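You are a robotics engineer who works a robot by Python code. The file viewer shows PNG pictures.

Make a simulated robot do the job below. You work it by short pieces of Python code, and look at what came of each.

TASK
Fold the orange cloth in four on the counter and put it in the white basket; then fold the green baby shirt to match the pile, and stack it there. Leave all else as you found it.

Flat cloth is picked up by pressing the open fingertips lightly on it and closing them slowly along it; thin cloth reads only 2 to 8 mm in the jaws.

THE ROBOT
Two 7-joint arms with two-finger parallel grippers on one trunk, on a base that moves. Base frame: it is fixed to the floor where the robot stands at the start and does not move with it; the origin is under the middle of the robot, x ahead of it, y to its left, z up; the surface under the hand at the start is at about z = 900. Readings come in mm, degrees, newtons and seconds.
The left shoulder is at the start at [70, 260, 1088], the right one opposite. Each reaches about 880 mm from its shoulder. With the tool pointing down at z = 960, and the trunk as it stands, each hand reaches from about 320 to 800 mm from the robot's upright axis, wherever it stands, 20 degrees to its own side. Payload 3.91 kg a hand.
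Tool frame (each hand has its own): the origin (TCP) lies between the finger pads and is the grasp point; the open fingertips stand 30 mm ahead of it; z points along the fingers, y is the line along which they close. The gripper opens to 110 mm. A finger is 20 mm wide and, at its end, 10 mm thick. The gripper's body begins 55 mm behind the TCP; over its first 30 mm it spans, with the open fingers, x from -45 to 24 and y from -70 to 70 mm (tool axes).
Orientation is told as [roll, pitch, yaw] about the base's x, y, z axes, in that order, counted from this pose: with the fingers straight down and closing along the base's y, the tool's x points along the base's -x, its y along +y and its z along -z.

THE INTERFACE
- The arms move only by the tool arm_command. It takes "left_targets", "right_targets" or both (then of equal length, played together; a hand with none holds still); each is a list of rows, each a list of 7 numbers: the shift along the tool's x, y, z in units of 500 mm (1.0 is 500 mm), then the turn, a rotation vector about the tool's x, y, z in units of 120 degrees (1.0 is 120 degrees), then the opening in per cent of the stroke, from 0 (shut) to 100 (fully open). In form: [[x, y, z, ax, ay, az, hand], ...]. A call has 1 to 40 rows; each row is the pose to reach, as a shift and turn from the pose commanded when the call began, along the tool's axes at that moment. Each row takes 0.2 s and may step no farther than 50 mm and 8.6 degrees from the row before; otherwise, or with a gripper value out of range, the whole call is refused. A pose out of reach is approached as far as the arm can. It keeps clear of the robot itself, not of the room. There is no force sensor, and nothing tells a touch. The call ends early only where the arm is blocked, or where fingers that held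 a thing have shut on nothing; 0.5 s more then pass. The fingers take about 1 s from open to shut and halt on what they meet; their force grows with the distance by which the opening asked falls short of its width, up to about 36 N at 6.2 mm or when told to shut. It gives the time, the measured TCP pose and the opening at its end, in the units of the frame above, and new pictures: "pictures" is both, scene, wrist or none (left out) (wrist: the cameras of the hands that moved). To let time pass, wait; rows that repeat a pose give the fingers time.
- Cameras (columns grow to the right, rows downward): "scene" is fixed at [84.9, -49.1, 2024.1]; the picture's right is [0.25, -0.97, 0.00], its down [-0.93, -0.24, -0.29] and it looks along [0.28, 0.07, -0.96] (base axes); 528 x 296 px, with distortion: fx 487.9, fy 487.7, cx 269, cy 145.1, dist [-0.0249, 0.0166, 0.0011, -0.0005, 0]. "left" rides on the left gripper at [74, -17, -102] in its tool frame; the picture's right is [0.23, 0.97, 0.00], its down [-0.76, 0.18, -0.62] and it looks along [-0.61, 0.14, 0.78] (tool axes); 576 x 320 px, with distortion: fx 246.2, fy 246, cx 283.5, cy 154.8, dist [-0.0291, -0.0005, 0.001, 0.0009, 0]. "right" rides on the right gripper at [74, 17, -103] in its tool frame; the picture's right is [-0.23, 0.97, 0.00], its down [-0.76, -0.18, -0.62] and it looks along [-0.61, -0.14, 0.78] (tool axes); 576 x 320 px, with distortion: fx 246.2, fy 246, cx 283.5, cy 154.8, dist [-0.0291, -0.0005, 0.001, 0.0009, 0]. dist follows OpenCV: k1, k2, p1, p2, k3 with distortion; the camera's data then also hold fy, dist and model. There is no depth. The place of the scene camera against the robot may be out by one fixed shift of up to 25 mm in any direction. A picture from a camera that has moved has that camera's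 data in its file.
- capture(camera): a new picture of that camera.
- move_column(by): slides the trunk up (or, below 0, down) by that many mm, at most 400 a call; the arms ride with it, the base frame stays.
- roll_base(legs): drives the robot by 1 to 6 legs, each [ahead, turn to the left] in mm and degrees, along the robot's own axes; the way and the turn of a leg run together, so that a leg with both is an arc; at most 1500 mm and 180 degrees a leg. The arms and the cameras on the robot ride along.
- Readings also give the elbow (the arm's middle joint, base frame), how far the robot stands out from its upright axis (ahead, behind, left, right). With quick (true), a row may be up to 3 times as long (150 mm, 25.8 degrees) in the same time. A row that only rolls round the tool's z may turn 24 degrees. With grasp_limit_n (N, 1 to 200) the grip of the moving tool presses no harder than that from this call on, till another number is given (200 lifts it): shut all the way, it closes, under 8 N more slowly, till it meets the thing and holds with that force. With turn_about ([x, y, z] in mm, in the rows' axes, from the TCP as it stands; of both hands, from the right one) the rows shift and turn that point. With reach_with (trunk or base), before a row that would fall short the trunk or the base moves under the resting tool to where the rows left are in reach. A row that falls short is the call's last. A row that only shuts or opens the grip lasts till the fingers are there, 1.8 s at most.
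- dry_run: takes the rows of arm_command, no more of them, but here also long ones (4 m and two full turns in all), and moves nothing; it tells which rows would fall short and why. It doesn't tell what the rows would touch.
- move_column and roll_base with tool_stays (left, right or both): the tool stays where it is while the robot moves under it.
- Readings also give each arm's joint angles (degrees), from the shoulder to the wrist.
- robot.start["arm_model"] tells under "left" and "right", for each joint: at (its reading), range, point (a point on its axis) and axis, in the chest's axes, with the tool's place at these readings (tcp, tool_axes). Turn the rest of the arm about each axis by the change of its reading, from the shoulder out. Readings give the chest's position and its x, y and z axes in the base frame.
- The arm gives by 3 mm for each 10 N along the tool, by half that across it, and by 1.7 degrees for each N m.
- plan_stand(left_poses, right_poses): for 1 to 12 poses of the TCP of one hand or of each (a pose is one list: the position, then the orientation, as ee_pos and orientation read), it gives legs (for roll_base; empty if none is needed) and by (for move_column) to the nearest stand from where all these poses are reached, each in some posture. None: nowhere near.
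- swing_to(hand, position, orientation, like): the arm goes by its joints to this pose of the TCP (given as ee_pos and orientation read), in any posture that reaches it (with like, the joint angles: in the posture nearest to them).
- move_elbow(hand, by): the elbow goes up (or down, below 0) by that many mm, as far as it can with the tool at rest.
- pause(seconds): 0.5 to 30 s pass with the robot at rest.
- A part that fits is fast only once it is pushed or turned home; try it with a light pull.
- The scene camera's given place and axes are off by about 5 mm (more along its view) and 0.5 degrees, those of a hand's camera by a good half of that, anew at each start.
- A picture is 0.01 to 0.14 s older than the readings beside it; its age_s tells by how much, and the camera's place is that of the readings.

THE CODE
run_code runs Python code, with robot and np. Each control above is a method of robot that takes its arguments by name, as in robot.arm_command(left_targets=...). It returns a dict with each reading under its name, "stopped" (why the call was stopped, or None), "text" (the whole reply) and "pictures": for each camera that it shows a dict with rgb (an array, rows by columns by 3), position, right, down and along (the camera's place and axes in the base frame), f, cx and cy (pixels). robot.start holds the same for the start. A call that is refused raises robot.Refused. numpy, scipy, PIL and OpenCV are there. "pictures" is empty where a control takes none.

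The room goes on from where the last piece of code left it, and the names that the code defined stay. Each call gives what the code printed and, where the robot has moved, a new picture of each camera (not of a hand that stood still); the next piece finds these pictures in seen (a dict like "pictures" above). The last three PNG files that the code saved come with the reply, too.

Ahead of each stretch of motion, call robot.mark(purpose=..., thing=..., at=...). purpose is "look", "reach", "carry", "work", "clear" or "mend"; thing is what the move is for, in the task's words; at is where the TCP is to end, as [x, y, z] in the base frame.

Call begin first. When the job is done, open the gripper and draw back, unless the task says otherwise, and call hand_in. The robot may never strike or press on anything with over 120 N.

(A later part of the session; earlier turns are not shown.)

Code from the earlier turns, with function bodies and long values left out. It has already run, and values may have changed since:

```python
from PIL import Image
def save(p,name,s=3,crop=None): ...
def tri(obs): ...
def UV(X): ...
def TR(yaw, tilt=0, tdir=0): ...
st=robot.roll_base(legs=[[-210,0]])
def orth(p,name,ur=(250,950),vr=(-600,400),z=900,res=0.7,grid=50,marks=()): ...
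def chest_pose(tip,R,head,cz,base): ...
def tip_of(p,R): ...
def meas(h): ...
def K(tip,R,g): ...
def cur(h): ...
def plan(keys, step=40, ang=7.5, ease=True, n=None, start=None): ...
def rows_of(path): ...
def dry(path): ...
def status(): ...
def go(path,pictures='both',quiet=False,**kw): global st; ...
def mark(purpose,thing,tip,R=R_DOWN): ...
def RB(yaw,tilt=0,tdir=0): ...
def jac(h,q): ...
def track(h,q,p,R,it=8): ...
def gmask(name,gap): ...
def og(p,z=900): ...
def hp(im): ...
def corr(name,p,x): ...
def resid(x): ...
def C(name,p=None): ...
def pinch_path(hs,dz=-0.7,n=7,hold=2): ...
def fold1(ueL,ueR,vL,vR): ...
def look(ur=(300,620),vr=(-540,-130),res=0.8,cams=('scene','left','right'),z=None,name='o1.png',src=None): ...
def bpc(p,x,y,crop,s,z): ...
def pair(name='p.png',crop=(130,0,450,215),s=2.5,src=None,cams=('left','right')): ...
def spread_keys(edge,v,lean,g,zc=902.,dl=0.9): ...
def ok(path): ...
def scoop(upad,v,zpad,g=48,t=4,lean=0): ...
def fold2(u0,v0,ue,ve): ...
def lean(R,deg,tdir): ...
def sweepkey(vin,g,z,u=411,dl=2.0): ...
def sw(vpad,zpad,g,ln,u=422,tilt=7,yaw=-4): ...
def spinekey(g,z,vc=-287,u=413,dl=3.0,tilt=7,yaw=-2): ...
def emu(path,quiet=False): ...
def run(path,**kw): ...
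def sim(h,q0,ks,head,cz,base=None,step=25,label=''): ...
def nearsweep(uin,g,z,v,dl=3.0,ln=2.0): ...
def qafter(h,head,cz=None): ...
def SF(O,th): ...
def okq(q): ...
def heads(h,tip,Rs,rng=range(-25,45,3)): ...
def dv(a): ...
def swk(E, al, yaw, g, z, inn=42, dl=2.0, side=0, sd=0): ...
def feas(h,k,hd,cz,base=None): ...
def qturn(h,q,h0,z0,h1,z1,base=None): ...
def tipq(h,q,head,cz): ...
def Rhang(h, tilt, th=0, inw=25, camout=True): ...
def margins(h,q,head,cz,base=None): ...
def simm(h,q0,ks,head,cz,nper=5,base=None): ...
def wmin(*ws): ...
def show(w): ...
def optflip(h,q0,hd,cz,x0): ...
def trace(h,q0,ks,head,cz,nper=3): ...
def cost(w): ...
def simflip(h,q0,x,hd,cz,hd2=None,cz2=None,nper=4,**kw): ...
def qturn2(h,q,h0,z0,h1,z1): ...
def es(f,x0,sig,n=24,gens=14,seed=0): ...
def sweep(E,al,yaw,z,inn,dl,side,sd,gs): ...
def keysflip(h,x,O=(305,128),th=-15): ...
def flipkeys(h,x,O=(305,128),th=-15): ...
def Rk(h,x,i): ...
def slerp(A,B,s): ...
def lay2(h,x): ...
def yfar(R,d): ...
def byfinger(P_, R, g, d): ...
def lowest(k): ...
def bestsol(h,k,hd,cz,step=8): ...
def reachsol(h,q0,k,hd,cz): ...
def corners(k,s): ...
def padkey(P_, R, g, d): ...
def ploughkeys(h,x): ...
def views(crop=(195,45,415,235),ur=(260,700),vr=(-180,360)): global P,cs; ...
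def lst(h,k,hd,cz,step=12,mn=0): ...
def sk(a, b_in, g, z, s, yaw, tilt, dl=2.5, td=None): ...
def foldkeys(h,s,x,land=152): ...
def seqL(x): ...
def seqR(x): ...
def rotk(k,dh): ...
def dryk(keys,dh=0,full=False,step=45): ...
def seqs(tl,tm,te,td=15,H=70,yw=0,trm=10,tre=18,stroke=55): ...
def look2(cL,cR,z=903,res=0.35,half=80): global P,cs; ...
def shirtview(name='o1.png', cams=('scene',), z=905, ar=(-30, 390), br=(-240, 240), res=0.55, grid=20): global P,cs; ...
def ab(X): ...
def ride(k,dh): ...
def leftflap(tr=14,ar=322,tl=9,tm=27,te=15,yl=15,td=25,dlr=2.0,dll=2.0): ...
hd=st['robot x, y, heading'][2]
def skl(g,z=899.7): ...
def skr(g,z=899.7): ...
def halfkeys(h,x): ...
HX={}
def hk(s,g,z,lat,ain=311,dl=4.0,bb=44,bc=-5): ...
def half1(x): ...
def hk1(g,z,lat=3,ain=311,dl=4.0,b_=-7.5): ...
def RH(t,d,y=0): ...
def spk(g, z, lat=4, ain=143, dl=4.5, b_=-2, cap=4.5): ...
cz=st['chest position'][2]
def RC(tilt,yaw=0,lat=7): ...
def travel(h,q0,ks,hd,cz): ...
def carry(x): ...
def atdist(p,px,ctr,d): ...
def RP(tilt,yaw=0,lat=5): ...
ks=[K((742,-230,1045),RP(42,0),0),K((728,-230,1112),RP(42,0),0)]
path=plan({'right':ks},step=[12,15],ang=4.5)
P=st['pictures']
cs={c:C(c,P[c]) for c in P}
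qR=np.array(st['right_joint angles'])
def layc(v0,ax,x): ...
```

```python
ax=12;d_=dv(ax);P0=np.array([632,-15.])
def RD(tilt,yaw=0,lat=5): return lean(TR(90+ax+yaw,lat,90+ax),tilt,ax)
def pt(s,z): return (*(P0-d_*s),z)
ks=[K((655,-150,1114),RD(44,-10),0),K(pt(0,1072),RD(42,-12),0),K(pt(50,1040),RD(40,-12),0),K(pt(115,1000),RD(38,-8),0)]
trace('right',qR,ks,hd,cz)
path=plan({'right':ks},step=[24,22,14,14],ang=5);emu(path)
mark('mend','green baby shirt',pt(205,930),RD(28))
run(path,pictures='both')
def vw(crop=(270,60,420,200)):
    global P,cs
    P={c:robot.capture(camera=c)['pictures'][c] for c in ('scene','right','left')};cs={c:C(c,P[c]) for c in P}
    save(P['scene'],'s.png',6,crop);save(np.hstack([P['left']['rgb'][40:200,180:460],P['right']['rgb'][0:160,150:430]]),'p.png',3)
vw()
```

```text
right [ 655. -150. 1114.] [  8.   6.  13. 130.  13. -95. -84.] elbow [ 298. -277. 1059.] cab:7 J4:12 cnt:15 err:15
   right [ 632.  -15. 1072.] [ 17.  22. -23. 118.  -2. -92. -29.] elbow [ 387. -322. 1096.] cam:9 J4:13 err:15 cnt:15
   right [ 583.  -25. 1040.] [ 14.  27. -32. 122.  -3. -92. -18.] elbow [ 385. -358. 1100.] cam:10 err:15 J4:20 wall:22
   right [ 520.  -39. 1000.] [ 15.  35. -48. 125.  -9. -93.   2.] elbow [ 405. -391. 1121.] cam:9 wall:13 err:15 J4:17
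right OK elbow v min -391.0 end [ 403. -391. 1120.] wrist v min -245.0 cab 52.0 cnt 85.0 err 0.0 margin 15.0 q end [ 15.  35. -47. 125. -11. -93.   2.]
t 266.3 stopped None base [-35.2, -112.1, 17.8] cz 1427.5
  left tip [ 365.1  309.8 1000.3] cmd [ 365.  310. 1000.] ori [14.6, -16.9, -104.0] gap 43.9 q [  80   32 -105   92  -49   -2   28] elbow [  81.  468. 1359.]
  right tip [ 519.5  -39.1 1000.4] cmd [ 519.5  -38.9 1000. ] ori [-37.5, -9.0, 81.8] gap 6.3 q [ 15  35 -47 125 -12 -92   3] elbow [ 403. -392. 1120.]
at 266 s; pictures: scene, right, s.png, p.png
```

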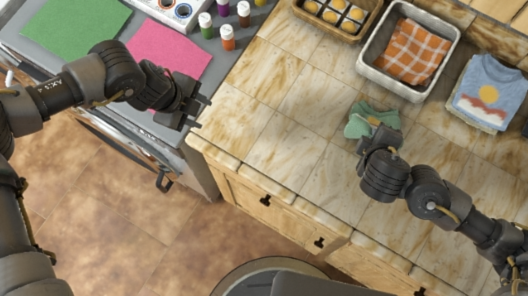

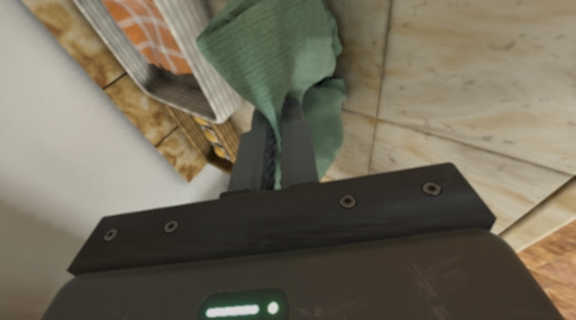

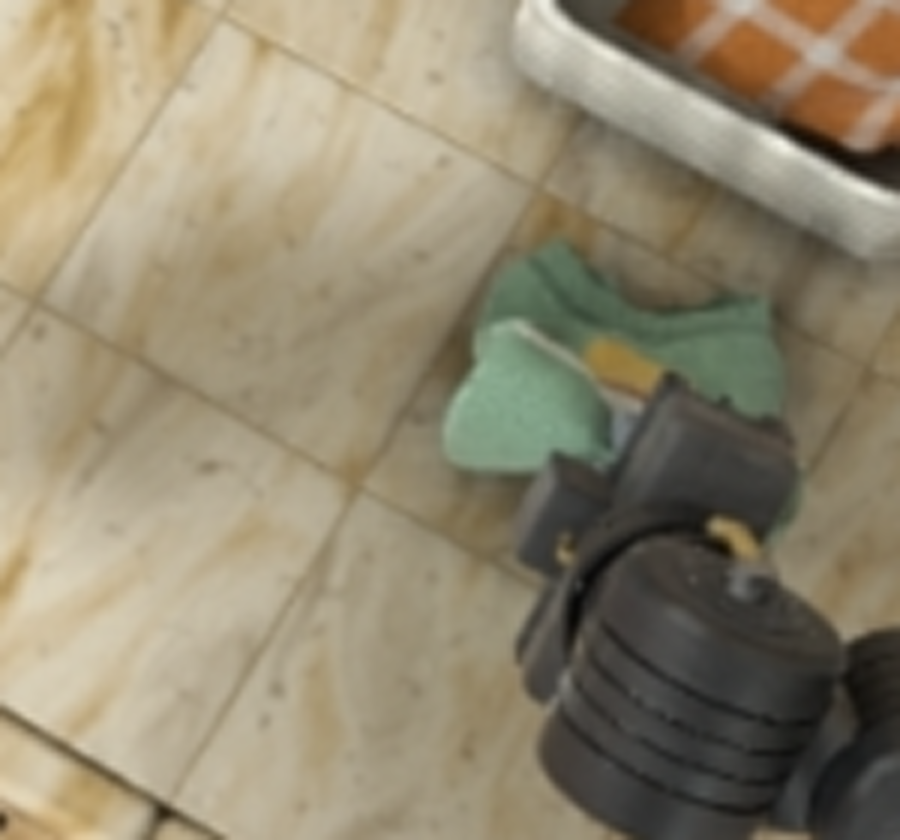

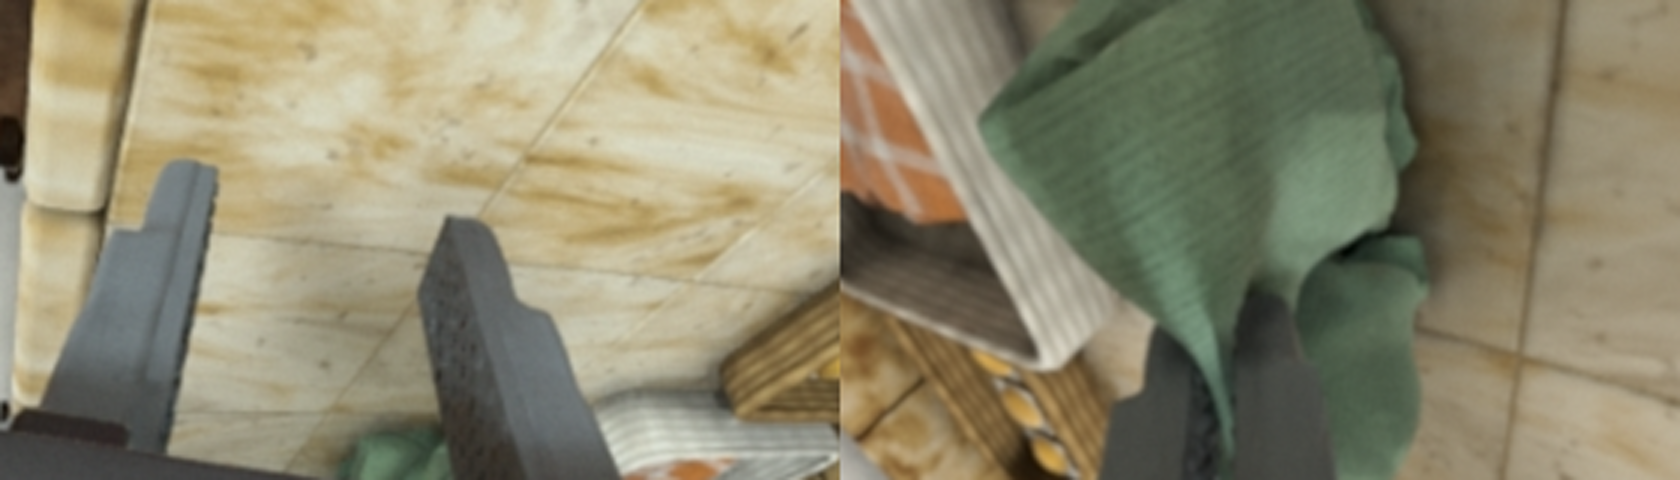

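```python
qR=np.array(st['right_joint angles'])
ks=[K((480,-36,992),RD(36,0,9),0),K((445,-34,962),RD(32,2,9),0)]
trace('right',qR,ks,hd,cz)
path=plan({'right':ks},step=[13,13],ang=5);emu(path)
run(path,pictures='both');vw((270,70,420,210))
```

```text
right [480. -36. 992.] [ 13.  35. -50. 129. -14. -91.   0.] elbow [ 394. -400. 1117.] cam:10 wall:11 J4:13 err:15
   right [445. -34. 962.] [ 12.  34. -54. 127. -16. -91.   3.] elbow [ 385. -395. 1110.] cam:11 wall:11 J4:14 err:15
right OK elbow v min -399.0 end [ 386. -395. 1111.] wrist v min -168.0 cab 250.0 cnt 136.0 err 0.0 margin 15.0 q end [ 12.  34. -54. 127. -16. -91.   4.]
t 268.9 stopped None base [-35.2, -112.1, 17.8] cz 1427.5
  left tip [ 365.   309.7 1000.4] cmd [ 365.  310. 1000.] ori [14.6, -16.9, -104.0] gap 43.9 q [  80   32 -105   92  -49   -2   28] elbow [  81.  468. 1359.]
  right tip [444.7 -34.4 961.8] cmd [445. -34. 962.] ori [-32.4, -6.4, 91.6] gap 5.9 q [ 12  34 -53 127 -16 -91   3] elbow [ 384. -395. 1110.]
at 269 s; pictures: scene, right, s.png, p.png
```

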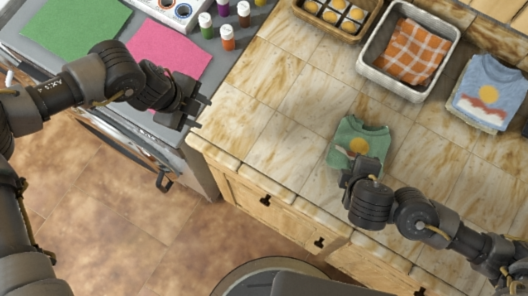

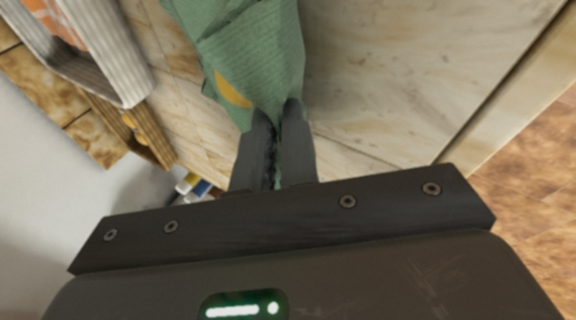

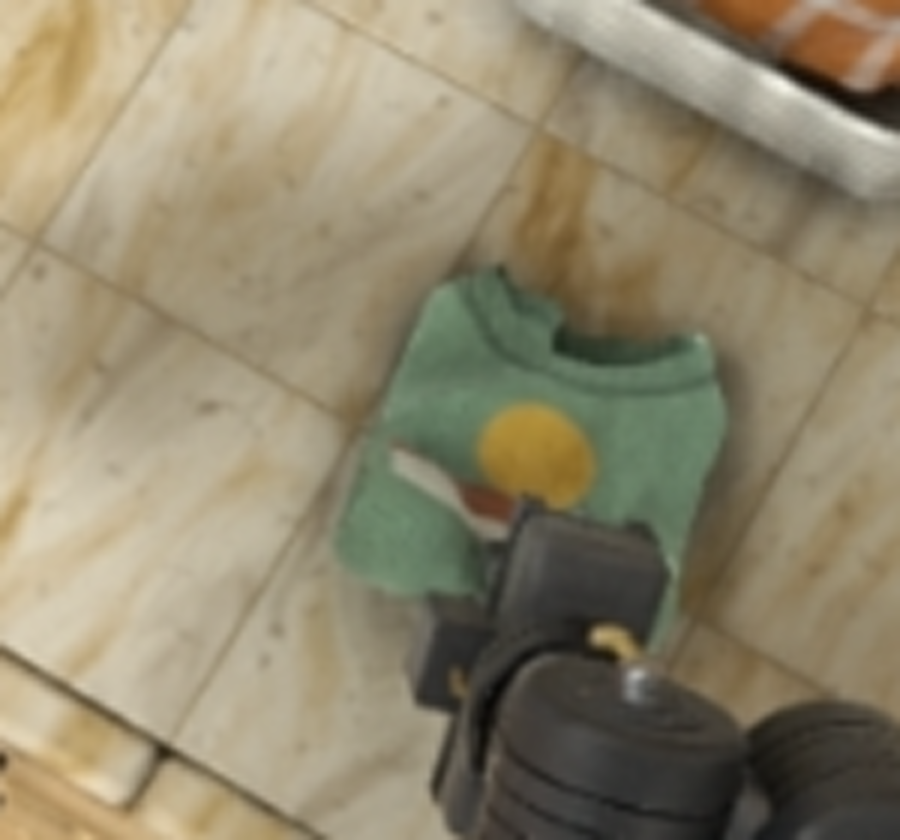

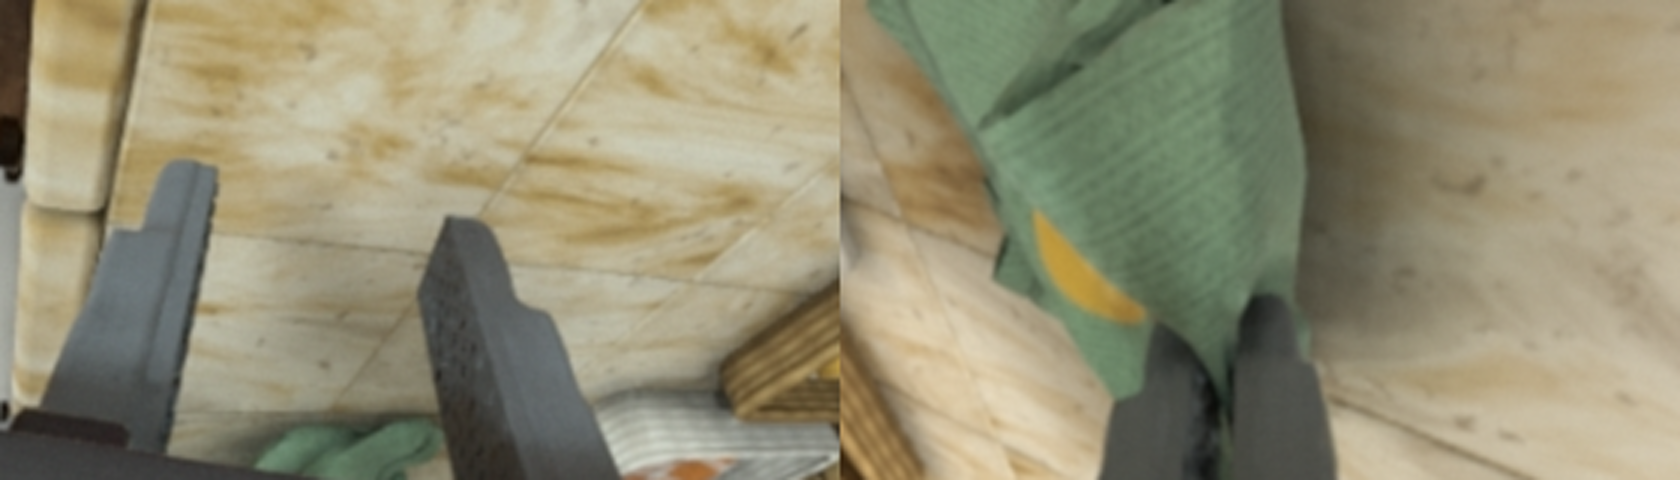

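```python
qR=np.array(st['right_joint angles'])
k1=K((424,-37,936),RD(24,1,11),0);k2,zn=padkey((422,-37,925),RD(13,0,15),62,ax);print(zn)
trace('right',qR,[k1,k2],hd,cz)
p1=plan({'right':[k1]},step=12,ang=4);p2=plan({'right':[k2]},n=6,ease=False,start={'right':k1})
path={'right':p1['right']+p2['right']};emu(path)
run(path,pictures='both');vw((270,70,420,210))
```

```text
908.8035240872416
   right [424. -37. 936.] [ -4.  22. -35. 125.  -5. -87. -25.] elbow [ 280. -393. 1070.] wall:11 cam:12 err:15 J4:16
   right [392. -43. 921.] [-16.  -5.  -9. 124.   3. -91. -66.] elbow [ 124. -301. 1056.] J2:5 cam:11 wall:14 err:15
right OK elbow v min -400.0 end [ 123. -301. 1057.] wrist v min -170.0 cab 293.0 cnt 96.0 err 0.0 margin 18.0 q end [-16.  -5.  -8. 124.   3. -91. -66.]
t 271.8 stopped None base [-35.2, -112.1, 17.8] cz 1427.5
  left tip [ 365.2  309.8 1000.3] cmd [ 365.  310. 1000.] ori [14.6, -16.9, -104.0] gap 43.9 q [  80   32 -105   92  -49   -2   28] elbow [  81.  468. 1359.]
  right tip [391.9 -43.  920.7] cmd [392.5 -43.3 920.5] ori [-13.5, -14.6, 88.6] gap 62.0 q [-16  -5  -9 124   2 -91 -66] elbow [ 123. -301. 1057.]
at 272 s; pictures: scene, right, s.png, p.png
```

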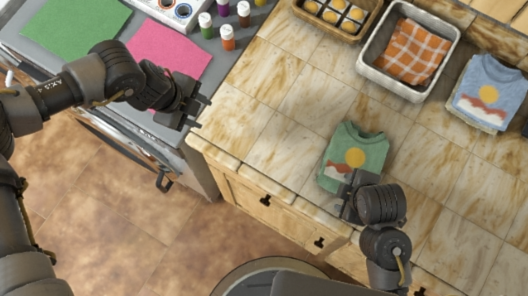

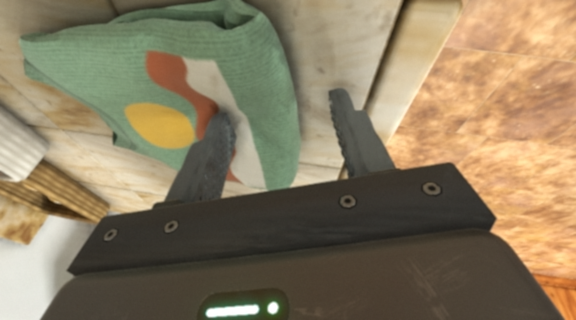

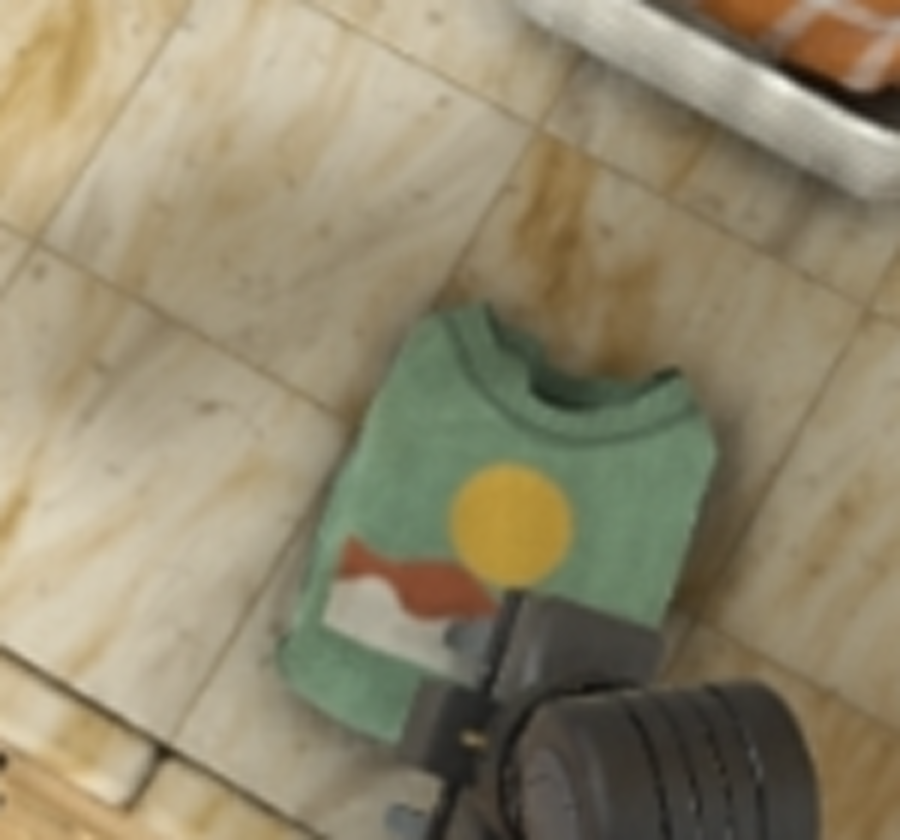

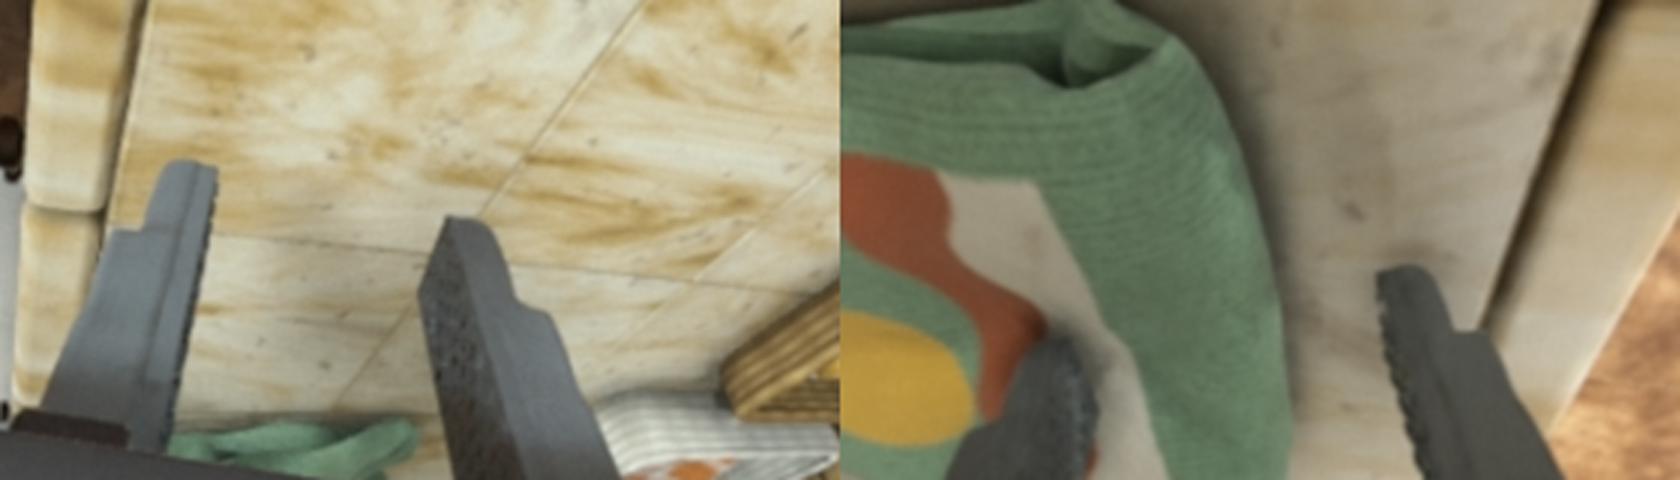

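```python
O,th=(390,-42),8;S=SF(O,th)
shirtview('o1.png',('scene','right'),z=925,ar=(-50,220),br=(-110,110),res=0.35)
save(P['left'],'l.png',8,(215,160,345,215));save(P['right'],'r.png',3,(0,0,400,220))
for c in ('left','right'): print(c,UV(cs[c]['position']).round())
for nm,s_,r_ in (('sun',(270+510/6,70+526/6),(160,125)),('red right tip',None,None),('right collar tip',(270+678/6,70+372/6),(22,37)),('left collar tip',(270+485/6,70+303/6),(113,145))):
    if s_: X,e=tri([(cs['scene'],s_[0]-.4,s_[1]-.4),(cs['right'],*r_)]);print(nm,UV(X).round(),ab(UV(X)),np.round(e,1))
```

```text
left [ 305.  412. 1097.]
right [ 369. -161. 1025.]
sun [474. -28. 928.] [ 85.4   1.7 928.3] [0.4 0.4]
right collar tip [584. -61. 890.] [189.2 -45.9 890.1] [5.9 5.9]
left collar tip [553.  25. 920.] [170.6  43.4 919.6] [0.7 0.7]
at 272 s; pictures: o1.png, l.png, r.png
```

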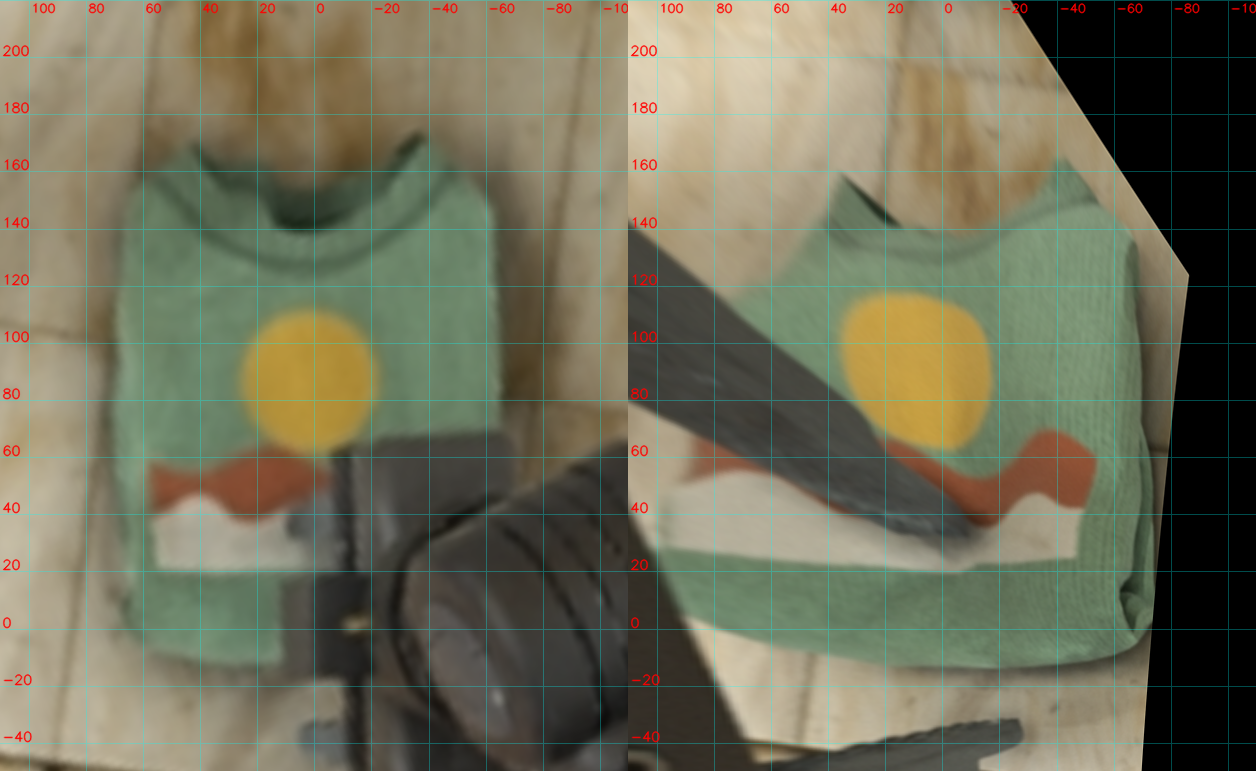

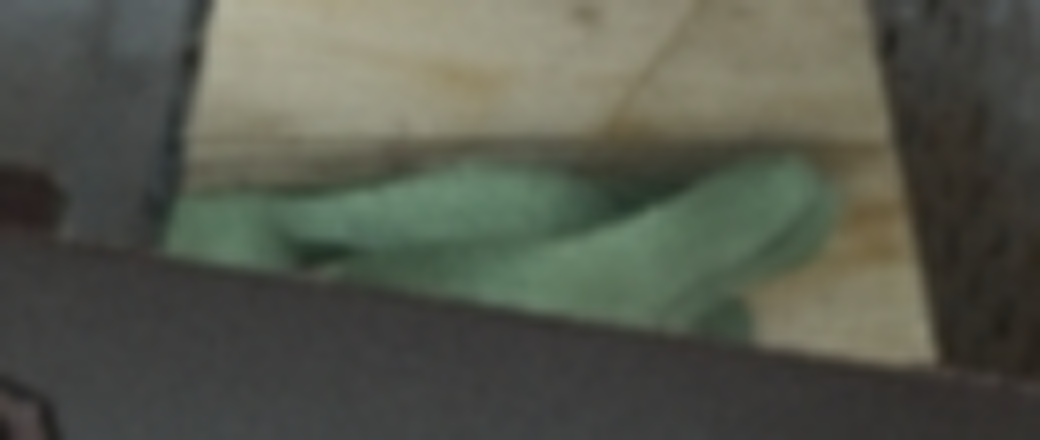

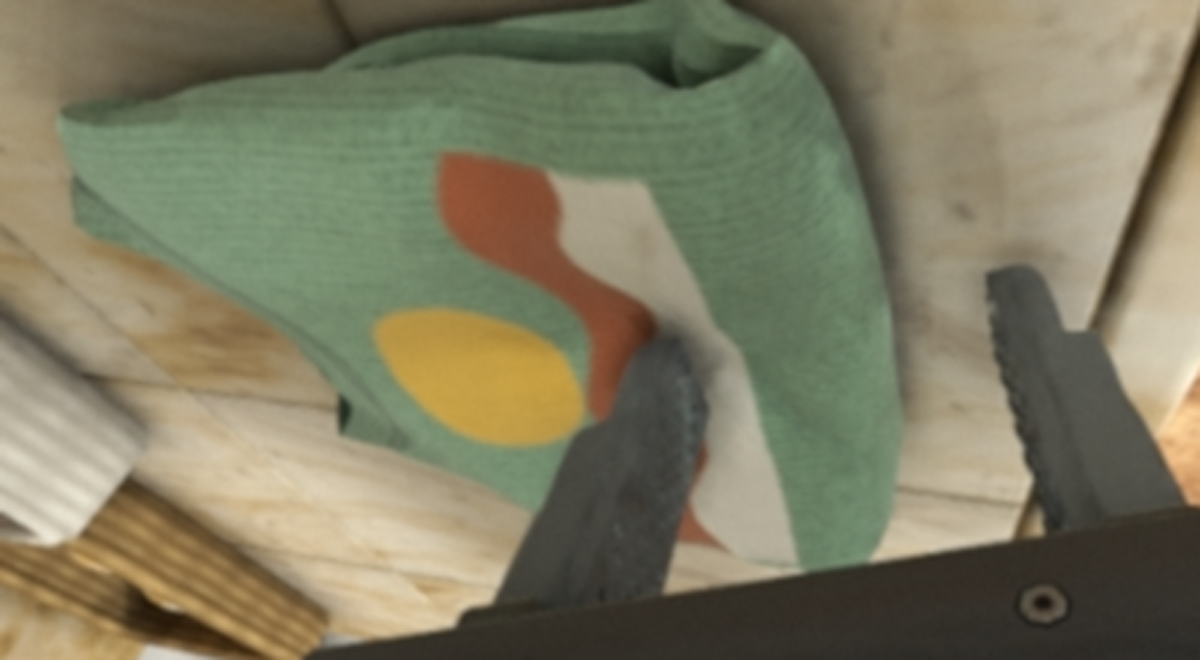

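```python
def spn(g,z,lat=6,ain=29,dl=5.5,b_=1,cap=6.5):
    g=max(g,10);ang=min(cap,np.degrees(dl/(g+10)))
    zc=z-(g+10)/2*np.sin(np.radians(ang))+10*np.sin(np.radians(abs(lat)))
    return K(S(ain-g/2,b_,zc),lean(TR(th+90,lat,th+90),ang,th),g/1.1)
qR=np.array(st['right_joint angles'])
k0=spn(58,906.5);kmid=K(k0[0]+[0,0,9],slerp(cur('right')[1],k0[1],.75),k0[2])
trace('right',qR,[kmid,k0,spn(10,906.3)],hd,cz)
p1=plan({'right':[kmid,k0]},step=[8,5],ang=4,ease=False)
gs=[53,48,43,38,33,28,23,18,13,7,0,0,0]
p2={'right':[K(*spn(g,906.3)[:2],g/1.1) for g in gs]}
path={'right':p1['right']+p2['right']};emu(path);dry(path)
```

```text
right [390. -41. 914.] [  -9.    1.  -16.  120.    1. -100.  -50.] elbow [ 177. -306. 1049.] cam:2 J2:6 J6:15 err:15
   right [390. -41. 905.] [  -8.    1.  -17.  117.    1. -102.  -47.] elbow [ 187. -302. 1048.] cam:1 J2:11 J6:13 err:15
   right [414. -38. 906.] [  -6.    2.  -16.  116.    1. -101.  -48.] elbow [ 200. -296. 1047.] cam:1 J2:11 J6:13 err:15
right OK elbow v min -310.0 end [ 200. -297. 1048.] wrist v min -147.0 cab 284.0 cnt 103.0 err 0.0 margin 13.0 q end [  -6.    2.  -16.  116.    1. -101.  -48.]
dry 18 rows: every row is in reach
at 272 s; pictures: scene
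```

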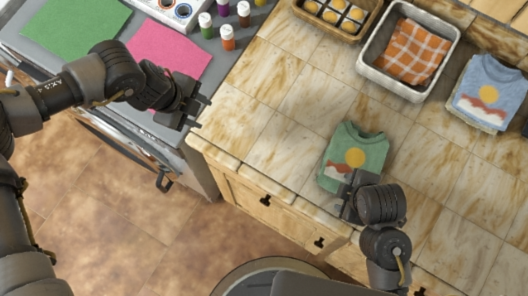

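```python
mark('reach','green baby shirt',k0[0],k0[1])
run(p1,pictures='both');save(st['pictures']['right'],'r.png',3,(0,0,400,220));shirtview('o1.png',('scene',),z=920,ar=(-50,220),br=(-110,110),res=0.4)
```

```text
t 273.1 stopped None base [-35.2, -112.1, 17.8] cz 1427.6
  left tip [ 365.1  309.7 1000.5] cmd [ 365.  310. 1000.] ori [14.6, -16.9, -104.0] gap 43.9 q [  80   32 -105   92  -49   -2   28] elbow [  81.  468. 1359.]
  right tip [390.4 -41.3 905.9] cmd [389.9 -41.  904.8] ori [-5.0, -6.2, 81.4] gap 59.1 q [  -8    1  -17  118    1 -102  -47] elbow [ 186. -304. 1049.]
at 273 s; pictures: scene, right, r.png, o1.png
```

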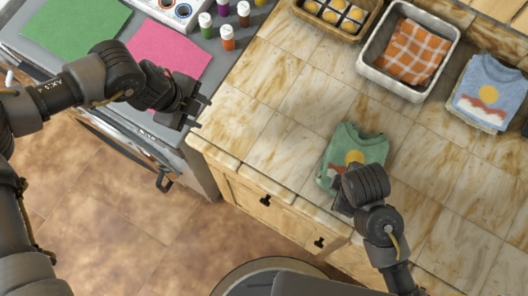

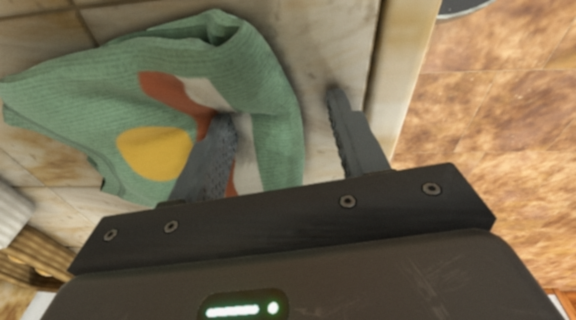

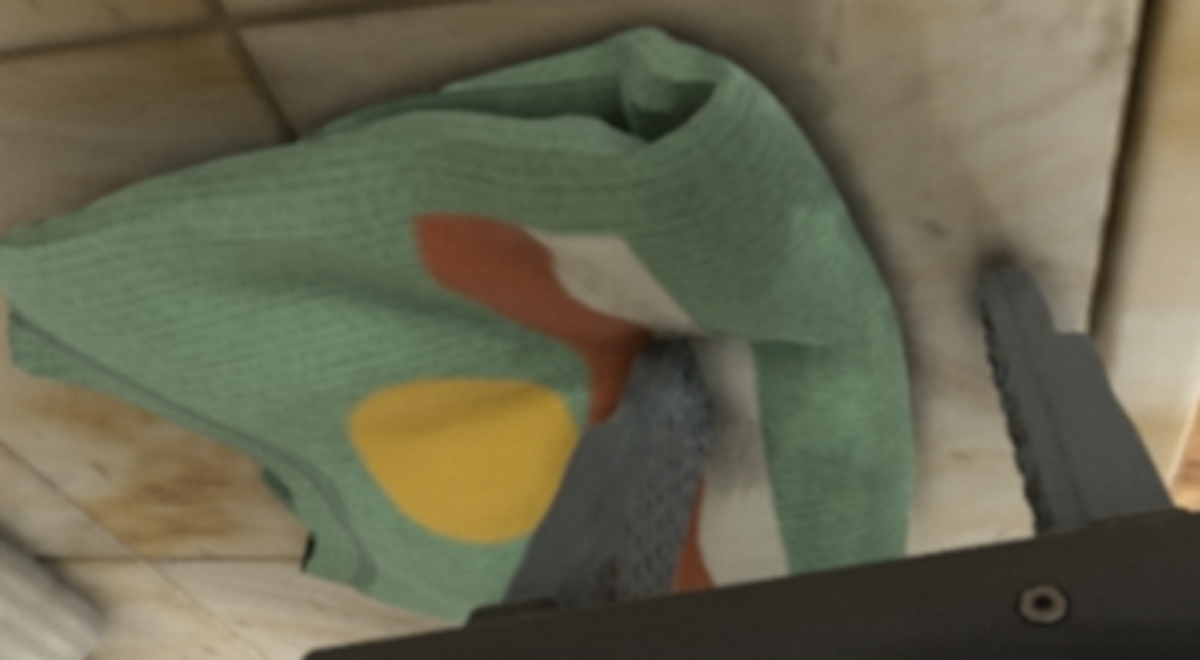

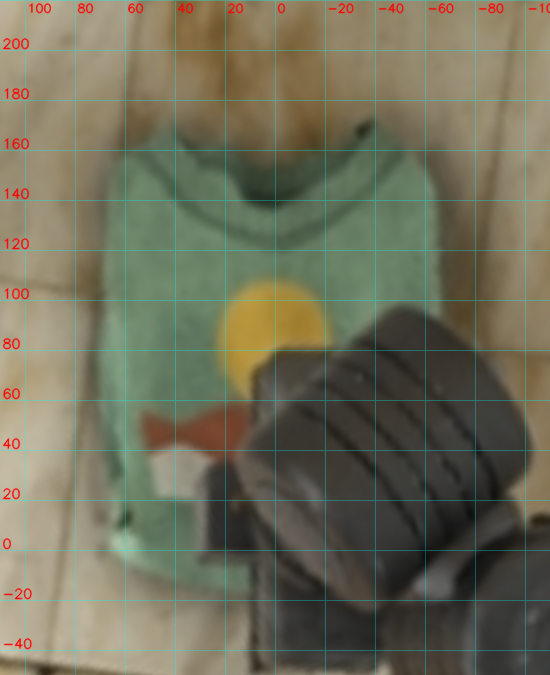

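```python
p2={'right':[K(*spn(g,905.6)[:2],g/1.1) for g in gs]}
run(p2,pictures='both');save(st['pictures']['right'],'r.png',3,(0,0,400,220));shirtview('o1.png',('scene',),z=920,ar=(-50,220),br=(-110,110),res=0.4)
```

```text
t 281.1 stopped None base [-35.2, -112.1, 17.8] cz 1427.5
  left tip [ 364.8  309.7 1000.5] cmd [ 365.  310. 1000.] ori [14.7, -17.0, -104.0] gap 43.9 q [  80   32 -105   92  -49   -2   28] elbow [  81.  468. 1359.]
  right tip [412.8 -37.9 907.2] cmd [413.6 -37.7 905.5] ori [-6.7, -5.7, 81.5] gap 7.9 q [  -6    2  -16  116    0 -101  -47] elbow [ 202. -298. 1048.]
at 281 s; pictures: scene, right, r.png, o1.png
```

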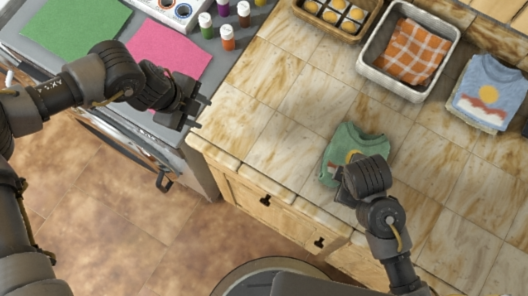

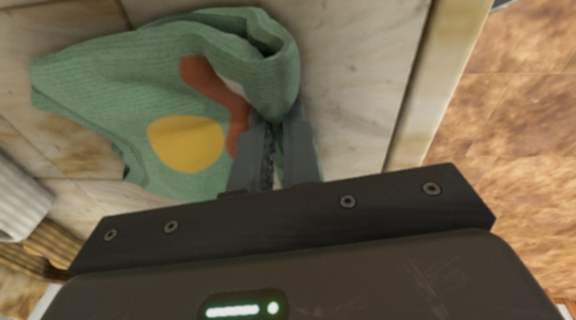

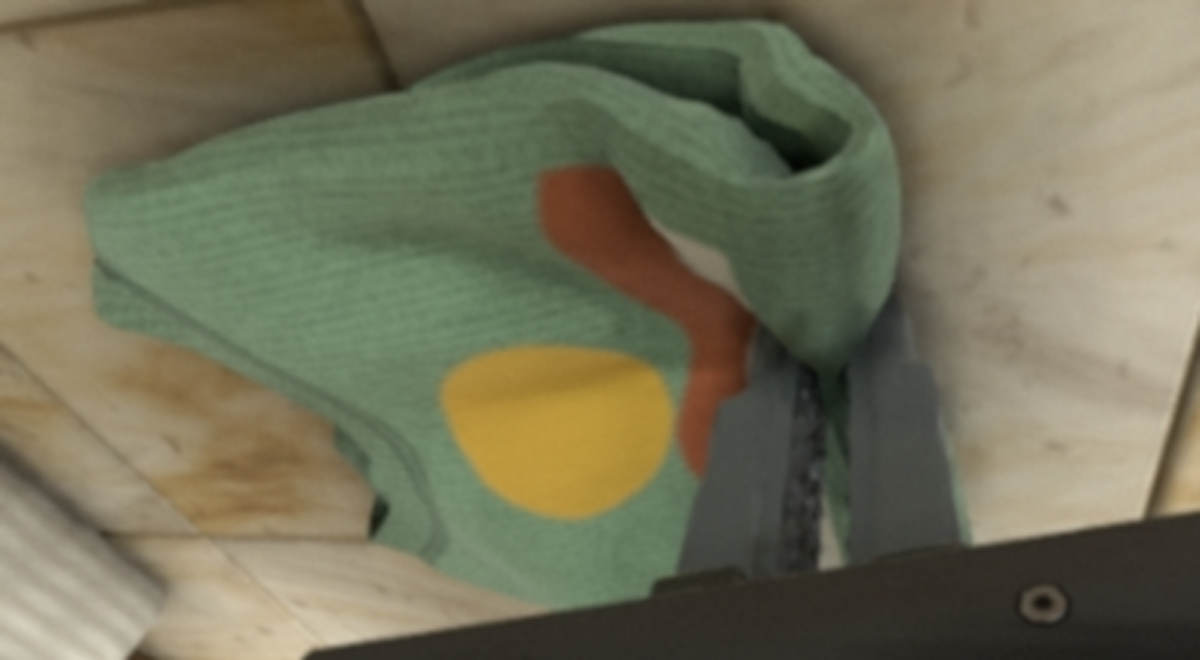

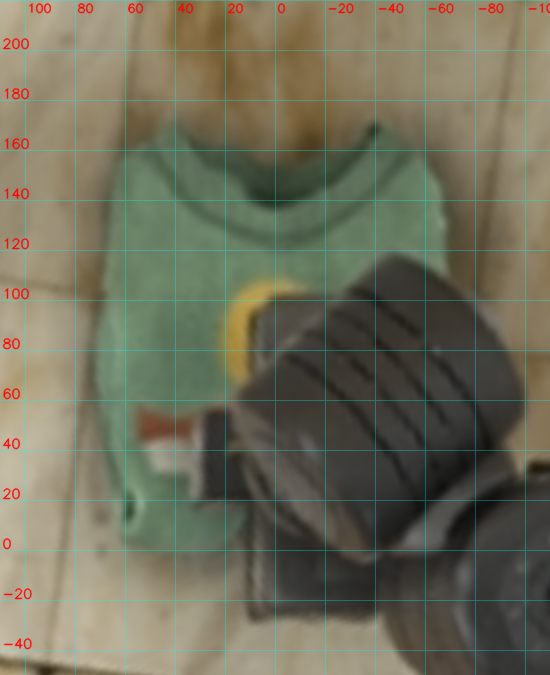

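```python
qR=np.array(st['right_joint angles'])
def RE(tilt,yaw,lat=6): return lean(TR(90+yaw,lat,90+yaw),tilt,yaw)
def carry2(x):
    R=lambda i:RE(x[3*i],x[3*i+1],x[3*i+2])
    return [K((445,-36,975),R(0),0),K((520,-55,1065),R(1),0),K((620,-160,1112),R(2),0),K((720,-228,1120),R(3),0)]
x0=np.array([18,8,8, 30,8,8, 36,4,6, 38,0,6.]);sg=np.array([8,5,5, 8,8,5, 8,8,5, 5,2,2.])
def f(x):
    T,w=travel('right',qR,carry2(x),hd,cz);return 3*cost(w)+np.sum(((x-x0)/sg)**2)+T/4
b=es(f,x0,sg*.5,n=24,gens=14);xc=b[1];print(round(b[0]),xc.round());q=trace('right',qR,carry2(xc),hd,cz)
path=plan({'right':carry2(xc)},step=[16,21,26,24],ang=5.5);emu(path);dry(path)
```

```text
65 [15. 13. 10. 30. 12. 13. 37.  5. 10. 47.  0.  5.]
   right [445. -36. 975.] [  -5.    1.  -11.  126.    1. -103.  -59.] elbow [ 204. -288. 1047.] cam:2 J2:11 J6:12 err:15
   right [ 520.  -55. 1065.] [   2.    3.   -5.  135.    3. -104.  -68.] elbow [ 247. -279. 1050.] J4:7 cam:7 J6:11 J2:11
   right [ 620. -160. 1112.] [   7.    8.   11.  134.   14. -104.  -86.] elbow [ 298. -294. 1059.] J4:6 J6:10 cam:12 J2:13
   right [ 720. -228. 1120.] [ 11.  10.  20. 122.  18. -89. -95.] elbow [ 331. -296. 1069.] J4:9 cab:10 J6:12 cnt:15
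right OK elbow v min -301.0 end [ 331. -297. 1070.] wrist v min -249.0 cab 63.0 cnt 82.0 err 0.0 margin 8.0 q end [ 11.  10.  20. 122.  18. -89. -96.]
dry 23 rows: every row is in reach
at 281 s; pictures: scene
```

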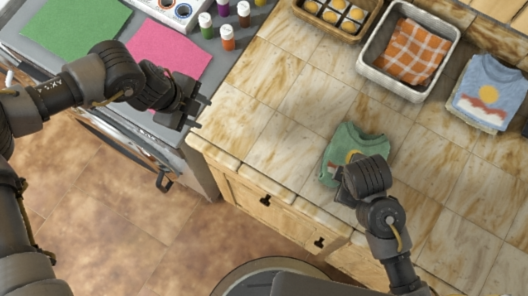

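```python
ks=carry2(xc);ks[3]=K((715,-228,1120),RE(42,0,6),0)
path=plan({'right':ks},step=[16,21,26,24],ang=5.5)
mark('carry','green baby shirt',(738,-230,960),RE(25,0,6))
run(path,pictures='both');P=st['pictures'];cs={c:C(c,P[c]) for c in P}
save(P['scene'],'s.png',6,(408,0,528,150));save(P['right'],'r.png',3,(100,0,480,220))
```

```text
t 286.1 stopped None base [-35.2, -112.1, 17.8] cz 1427.4
  left tip [ 365.1  309.6 1000.4] cmd [ 365.  310. 1000.] ori [14.6, -16.9, -104.0] gap 43.9 q [  80   32 -105   92  -49   -2   28] elbow [  81.  468. 1359.]
  right tip [ 715.2 -228.4 1120.7] cmd [ 715. -228. 1120.] ori [-42.1, -4.4, 77.2] gap 6.9 q [ 13  12  20 122  20 -96 -97] elbow [ 347. -298. 1076.]
at 286 s; pictures: scene, right, s.png, r.png
```

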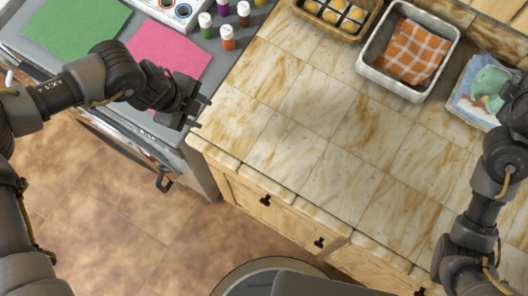

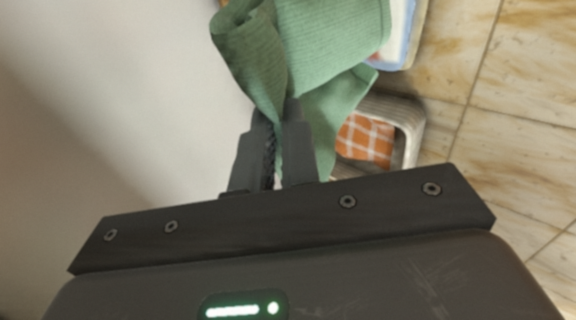

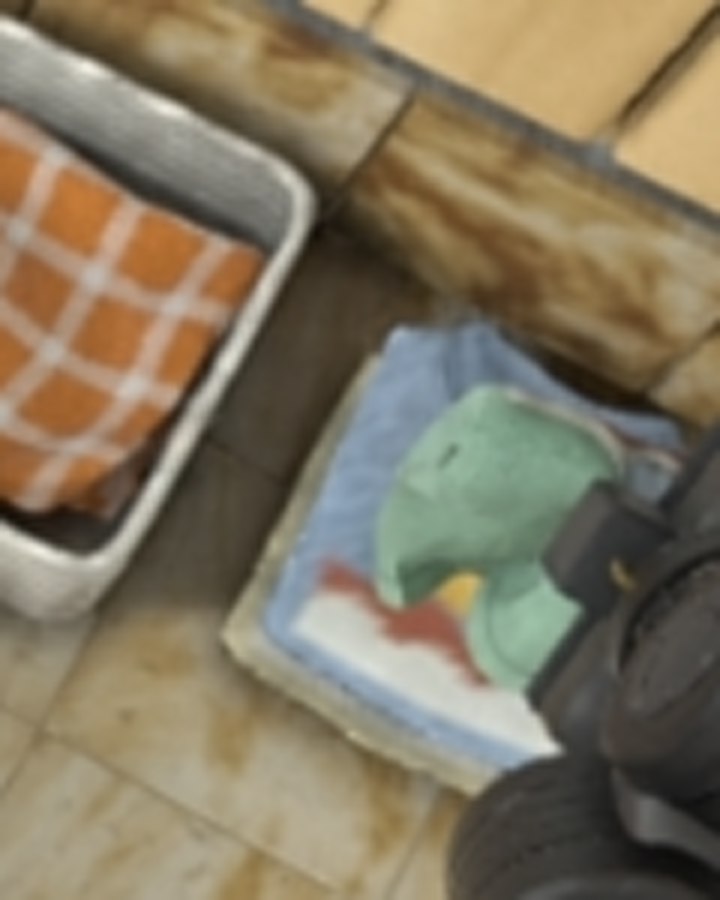

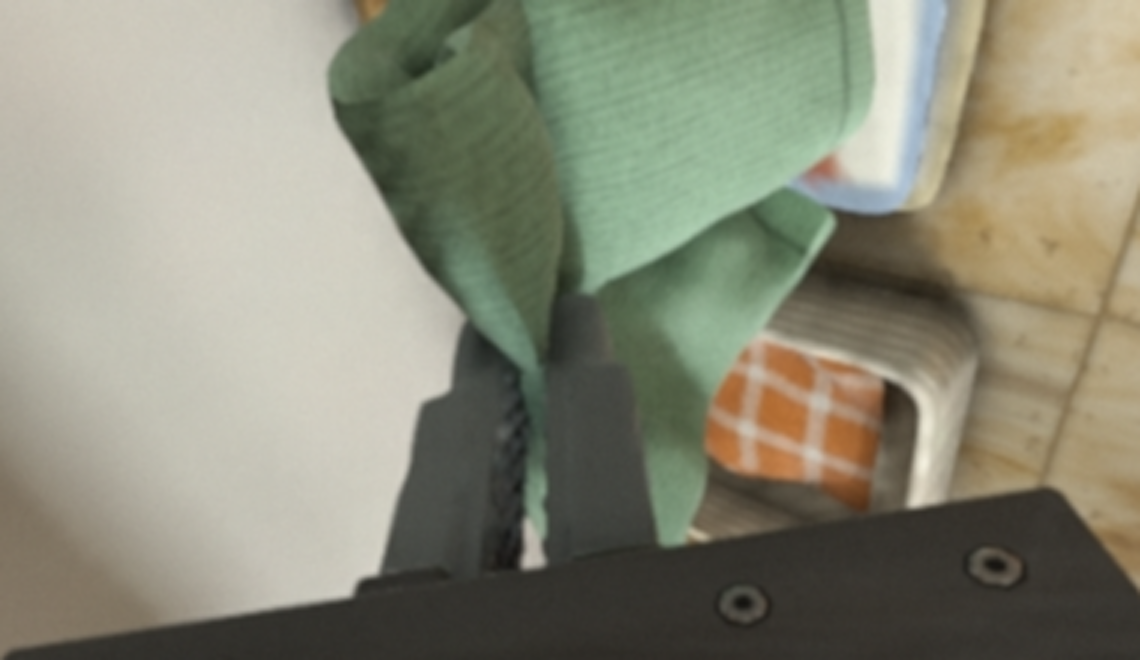

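```python
P={c:robot.capture(camera=c)['pictures'][c] for c in ('scene','right')};cs={c:C(c,P[c]) for c in P}
for nm,s_,r_ in (('left hem corner',(473.4,100),(376.3,73.6)),('valley',(484,94.5),(360,63)),('bulge',(486.5,108),(388,40))):
    X,e=tri([(cs['scene'],*s_),(cs['right'],*r_)]);print(nm,UV(X).round(),np.round(e,1))
ims=[np.hstack([orth(cs[c],None,(650,830),(-320,-150),z,0.35,20) for c in ('scene','right')]) for z in (1000,)]
Image.fromarray(np.vstack(ims)).save('o1.png');save(P['right'],'r.png',2.2)
```

```text
left hem corner [ 706. -194. 1001.] [1.5 1.5]
valley [ 721. -207. 1012.] [4.9 4.9]
bulge [ 698. -227. 1005.] [4.1 4.1]
at 288 s; pictures: o1.png, r.png
```

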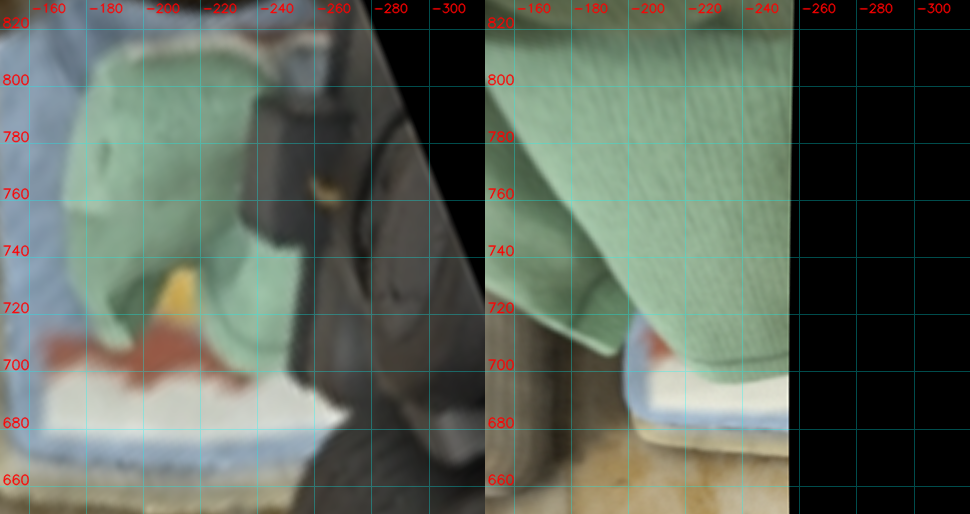

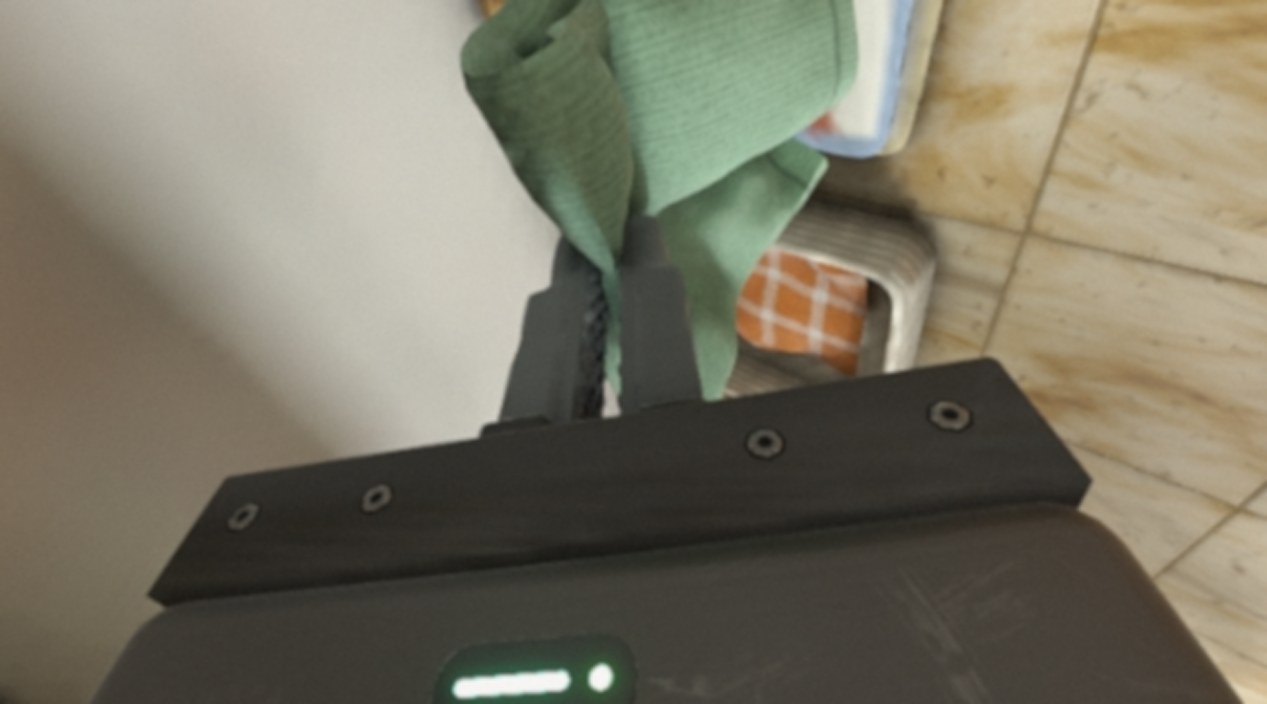

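```python
qR=np.array(st['right_joint angles'])
ks=[K((830,-229,1116),RP(43,-6,6),0),K((879,-229,1102),RP(41,-12,6),0),K((880,-229,1064),RP(35,-13,6),0),K((855,-230,1044),RP(33,-12,6),0),K((815,-230,1022),RP(31,-9,6),0)]
trace('right',qR,ks,hd,cz)
path=plan({'right':ks[:3]},step=[24,14,10],ang=4.5);emu(path)
run(path,pictures='both');P=st['pictures'];cs={c:C(c,P[c]) for c in P}
save(P['scene'],'s.png',6,(408,0,528,150));save(P['right'],'r.png',3,(100,0,480,220))
```

```text
right [ 830. -229. 1116.] [  29.   10.   28.   97.   20.  -84. -103.] elbow [ 418. -238. 1117.] cab:1 err:15 cnt:20 J6:20
   right [ 879. -229. 1102.] [  37.   11.   30.   83.   20.  -78. -101.] elbow [ 453. -224. 1148.] cab:2 err:15 J2:22 cam:28
   right [ 880. -229. 1064.] [  38.   12.   31.   75.   20.  -78. -100.] elbow [ 461. -226. 1155.] cab:5 err:15 J2:24 cam:28
   right [ 855. -230. 1044.] [  34.   11.   31.   79.   21.  -80. -101.] elbow [ 443. -229. 1138.] cab:10 err:15 J2:24 cam:28
   right [ 815. -230. 1022.] [  29.    9.   30.   86.   21.  -83. -102.] elbow [ 411. -235. 1113.] cab:14 err:15 J2:20 cam:28
right OK elbow v min -292.0 end [ 461. -226. 1155.] wrist v min -252.0 cab 28.0 cnt 103.0 err 0.0 margin 20.0 q end [  38.   12.   31.   75.   21.  -78. -100.]
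t 290.7 stopped None base [-35.2, -112.1, 17.8] cz 1427.4
  left tip [ 365.2  309.7 1000.3] cmd [ 365.  310. 1000.] ori [14.6, -16.9, -104.0] gap 43.9 q [  80   32 -105   92  -49   -2   28] elbow [  81.  468. 1359.]
  right tip [ 880.3 -229.2 1064.4] cmd [ 880. -229. 1064.] ori [-33.8, -12.4, 65.5] gap 6.6 q [ 38  12  31  76  18 -78 -98] elbow [ 460. -229. 1153.]
at 291 s; pictures: scene, right, s.png, r.png
```

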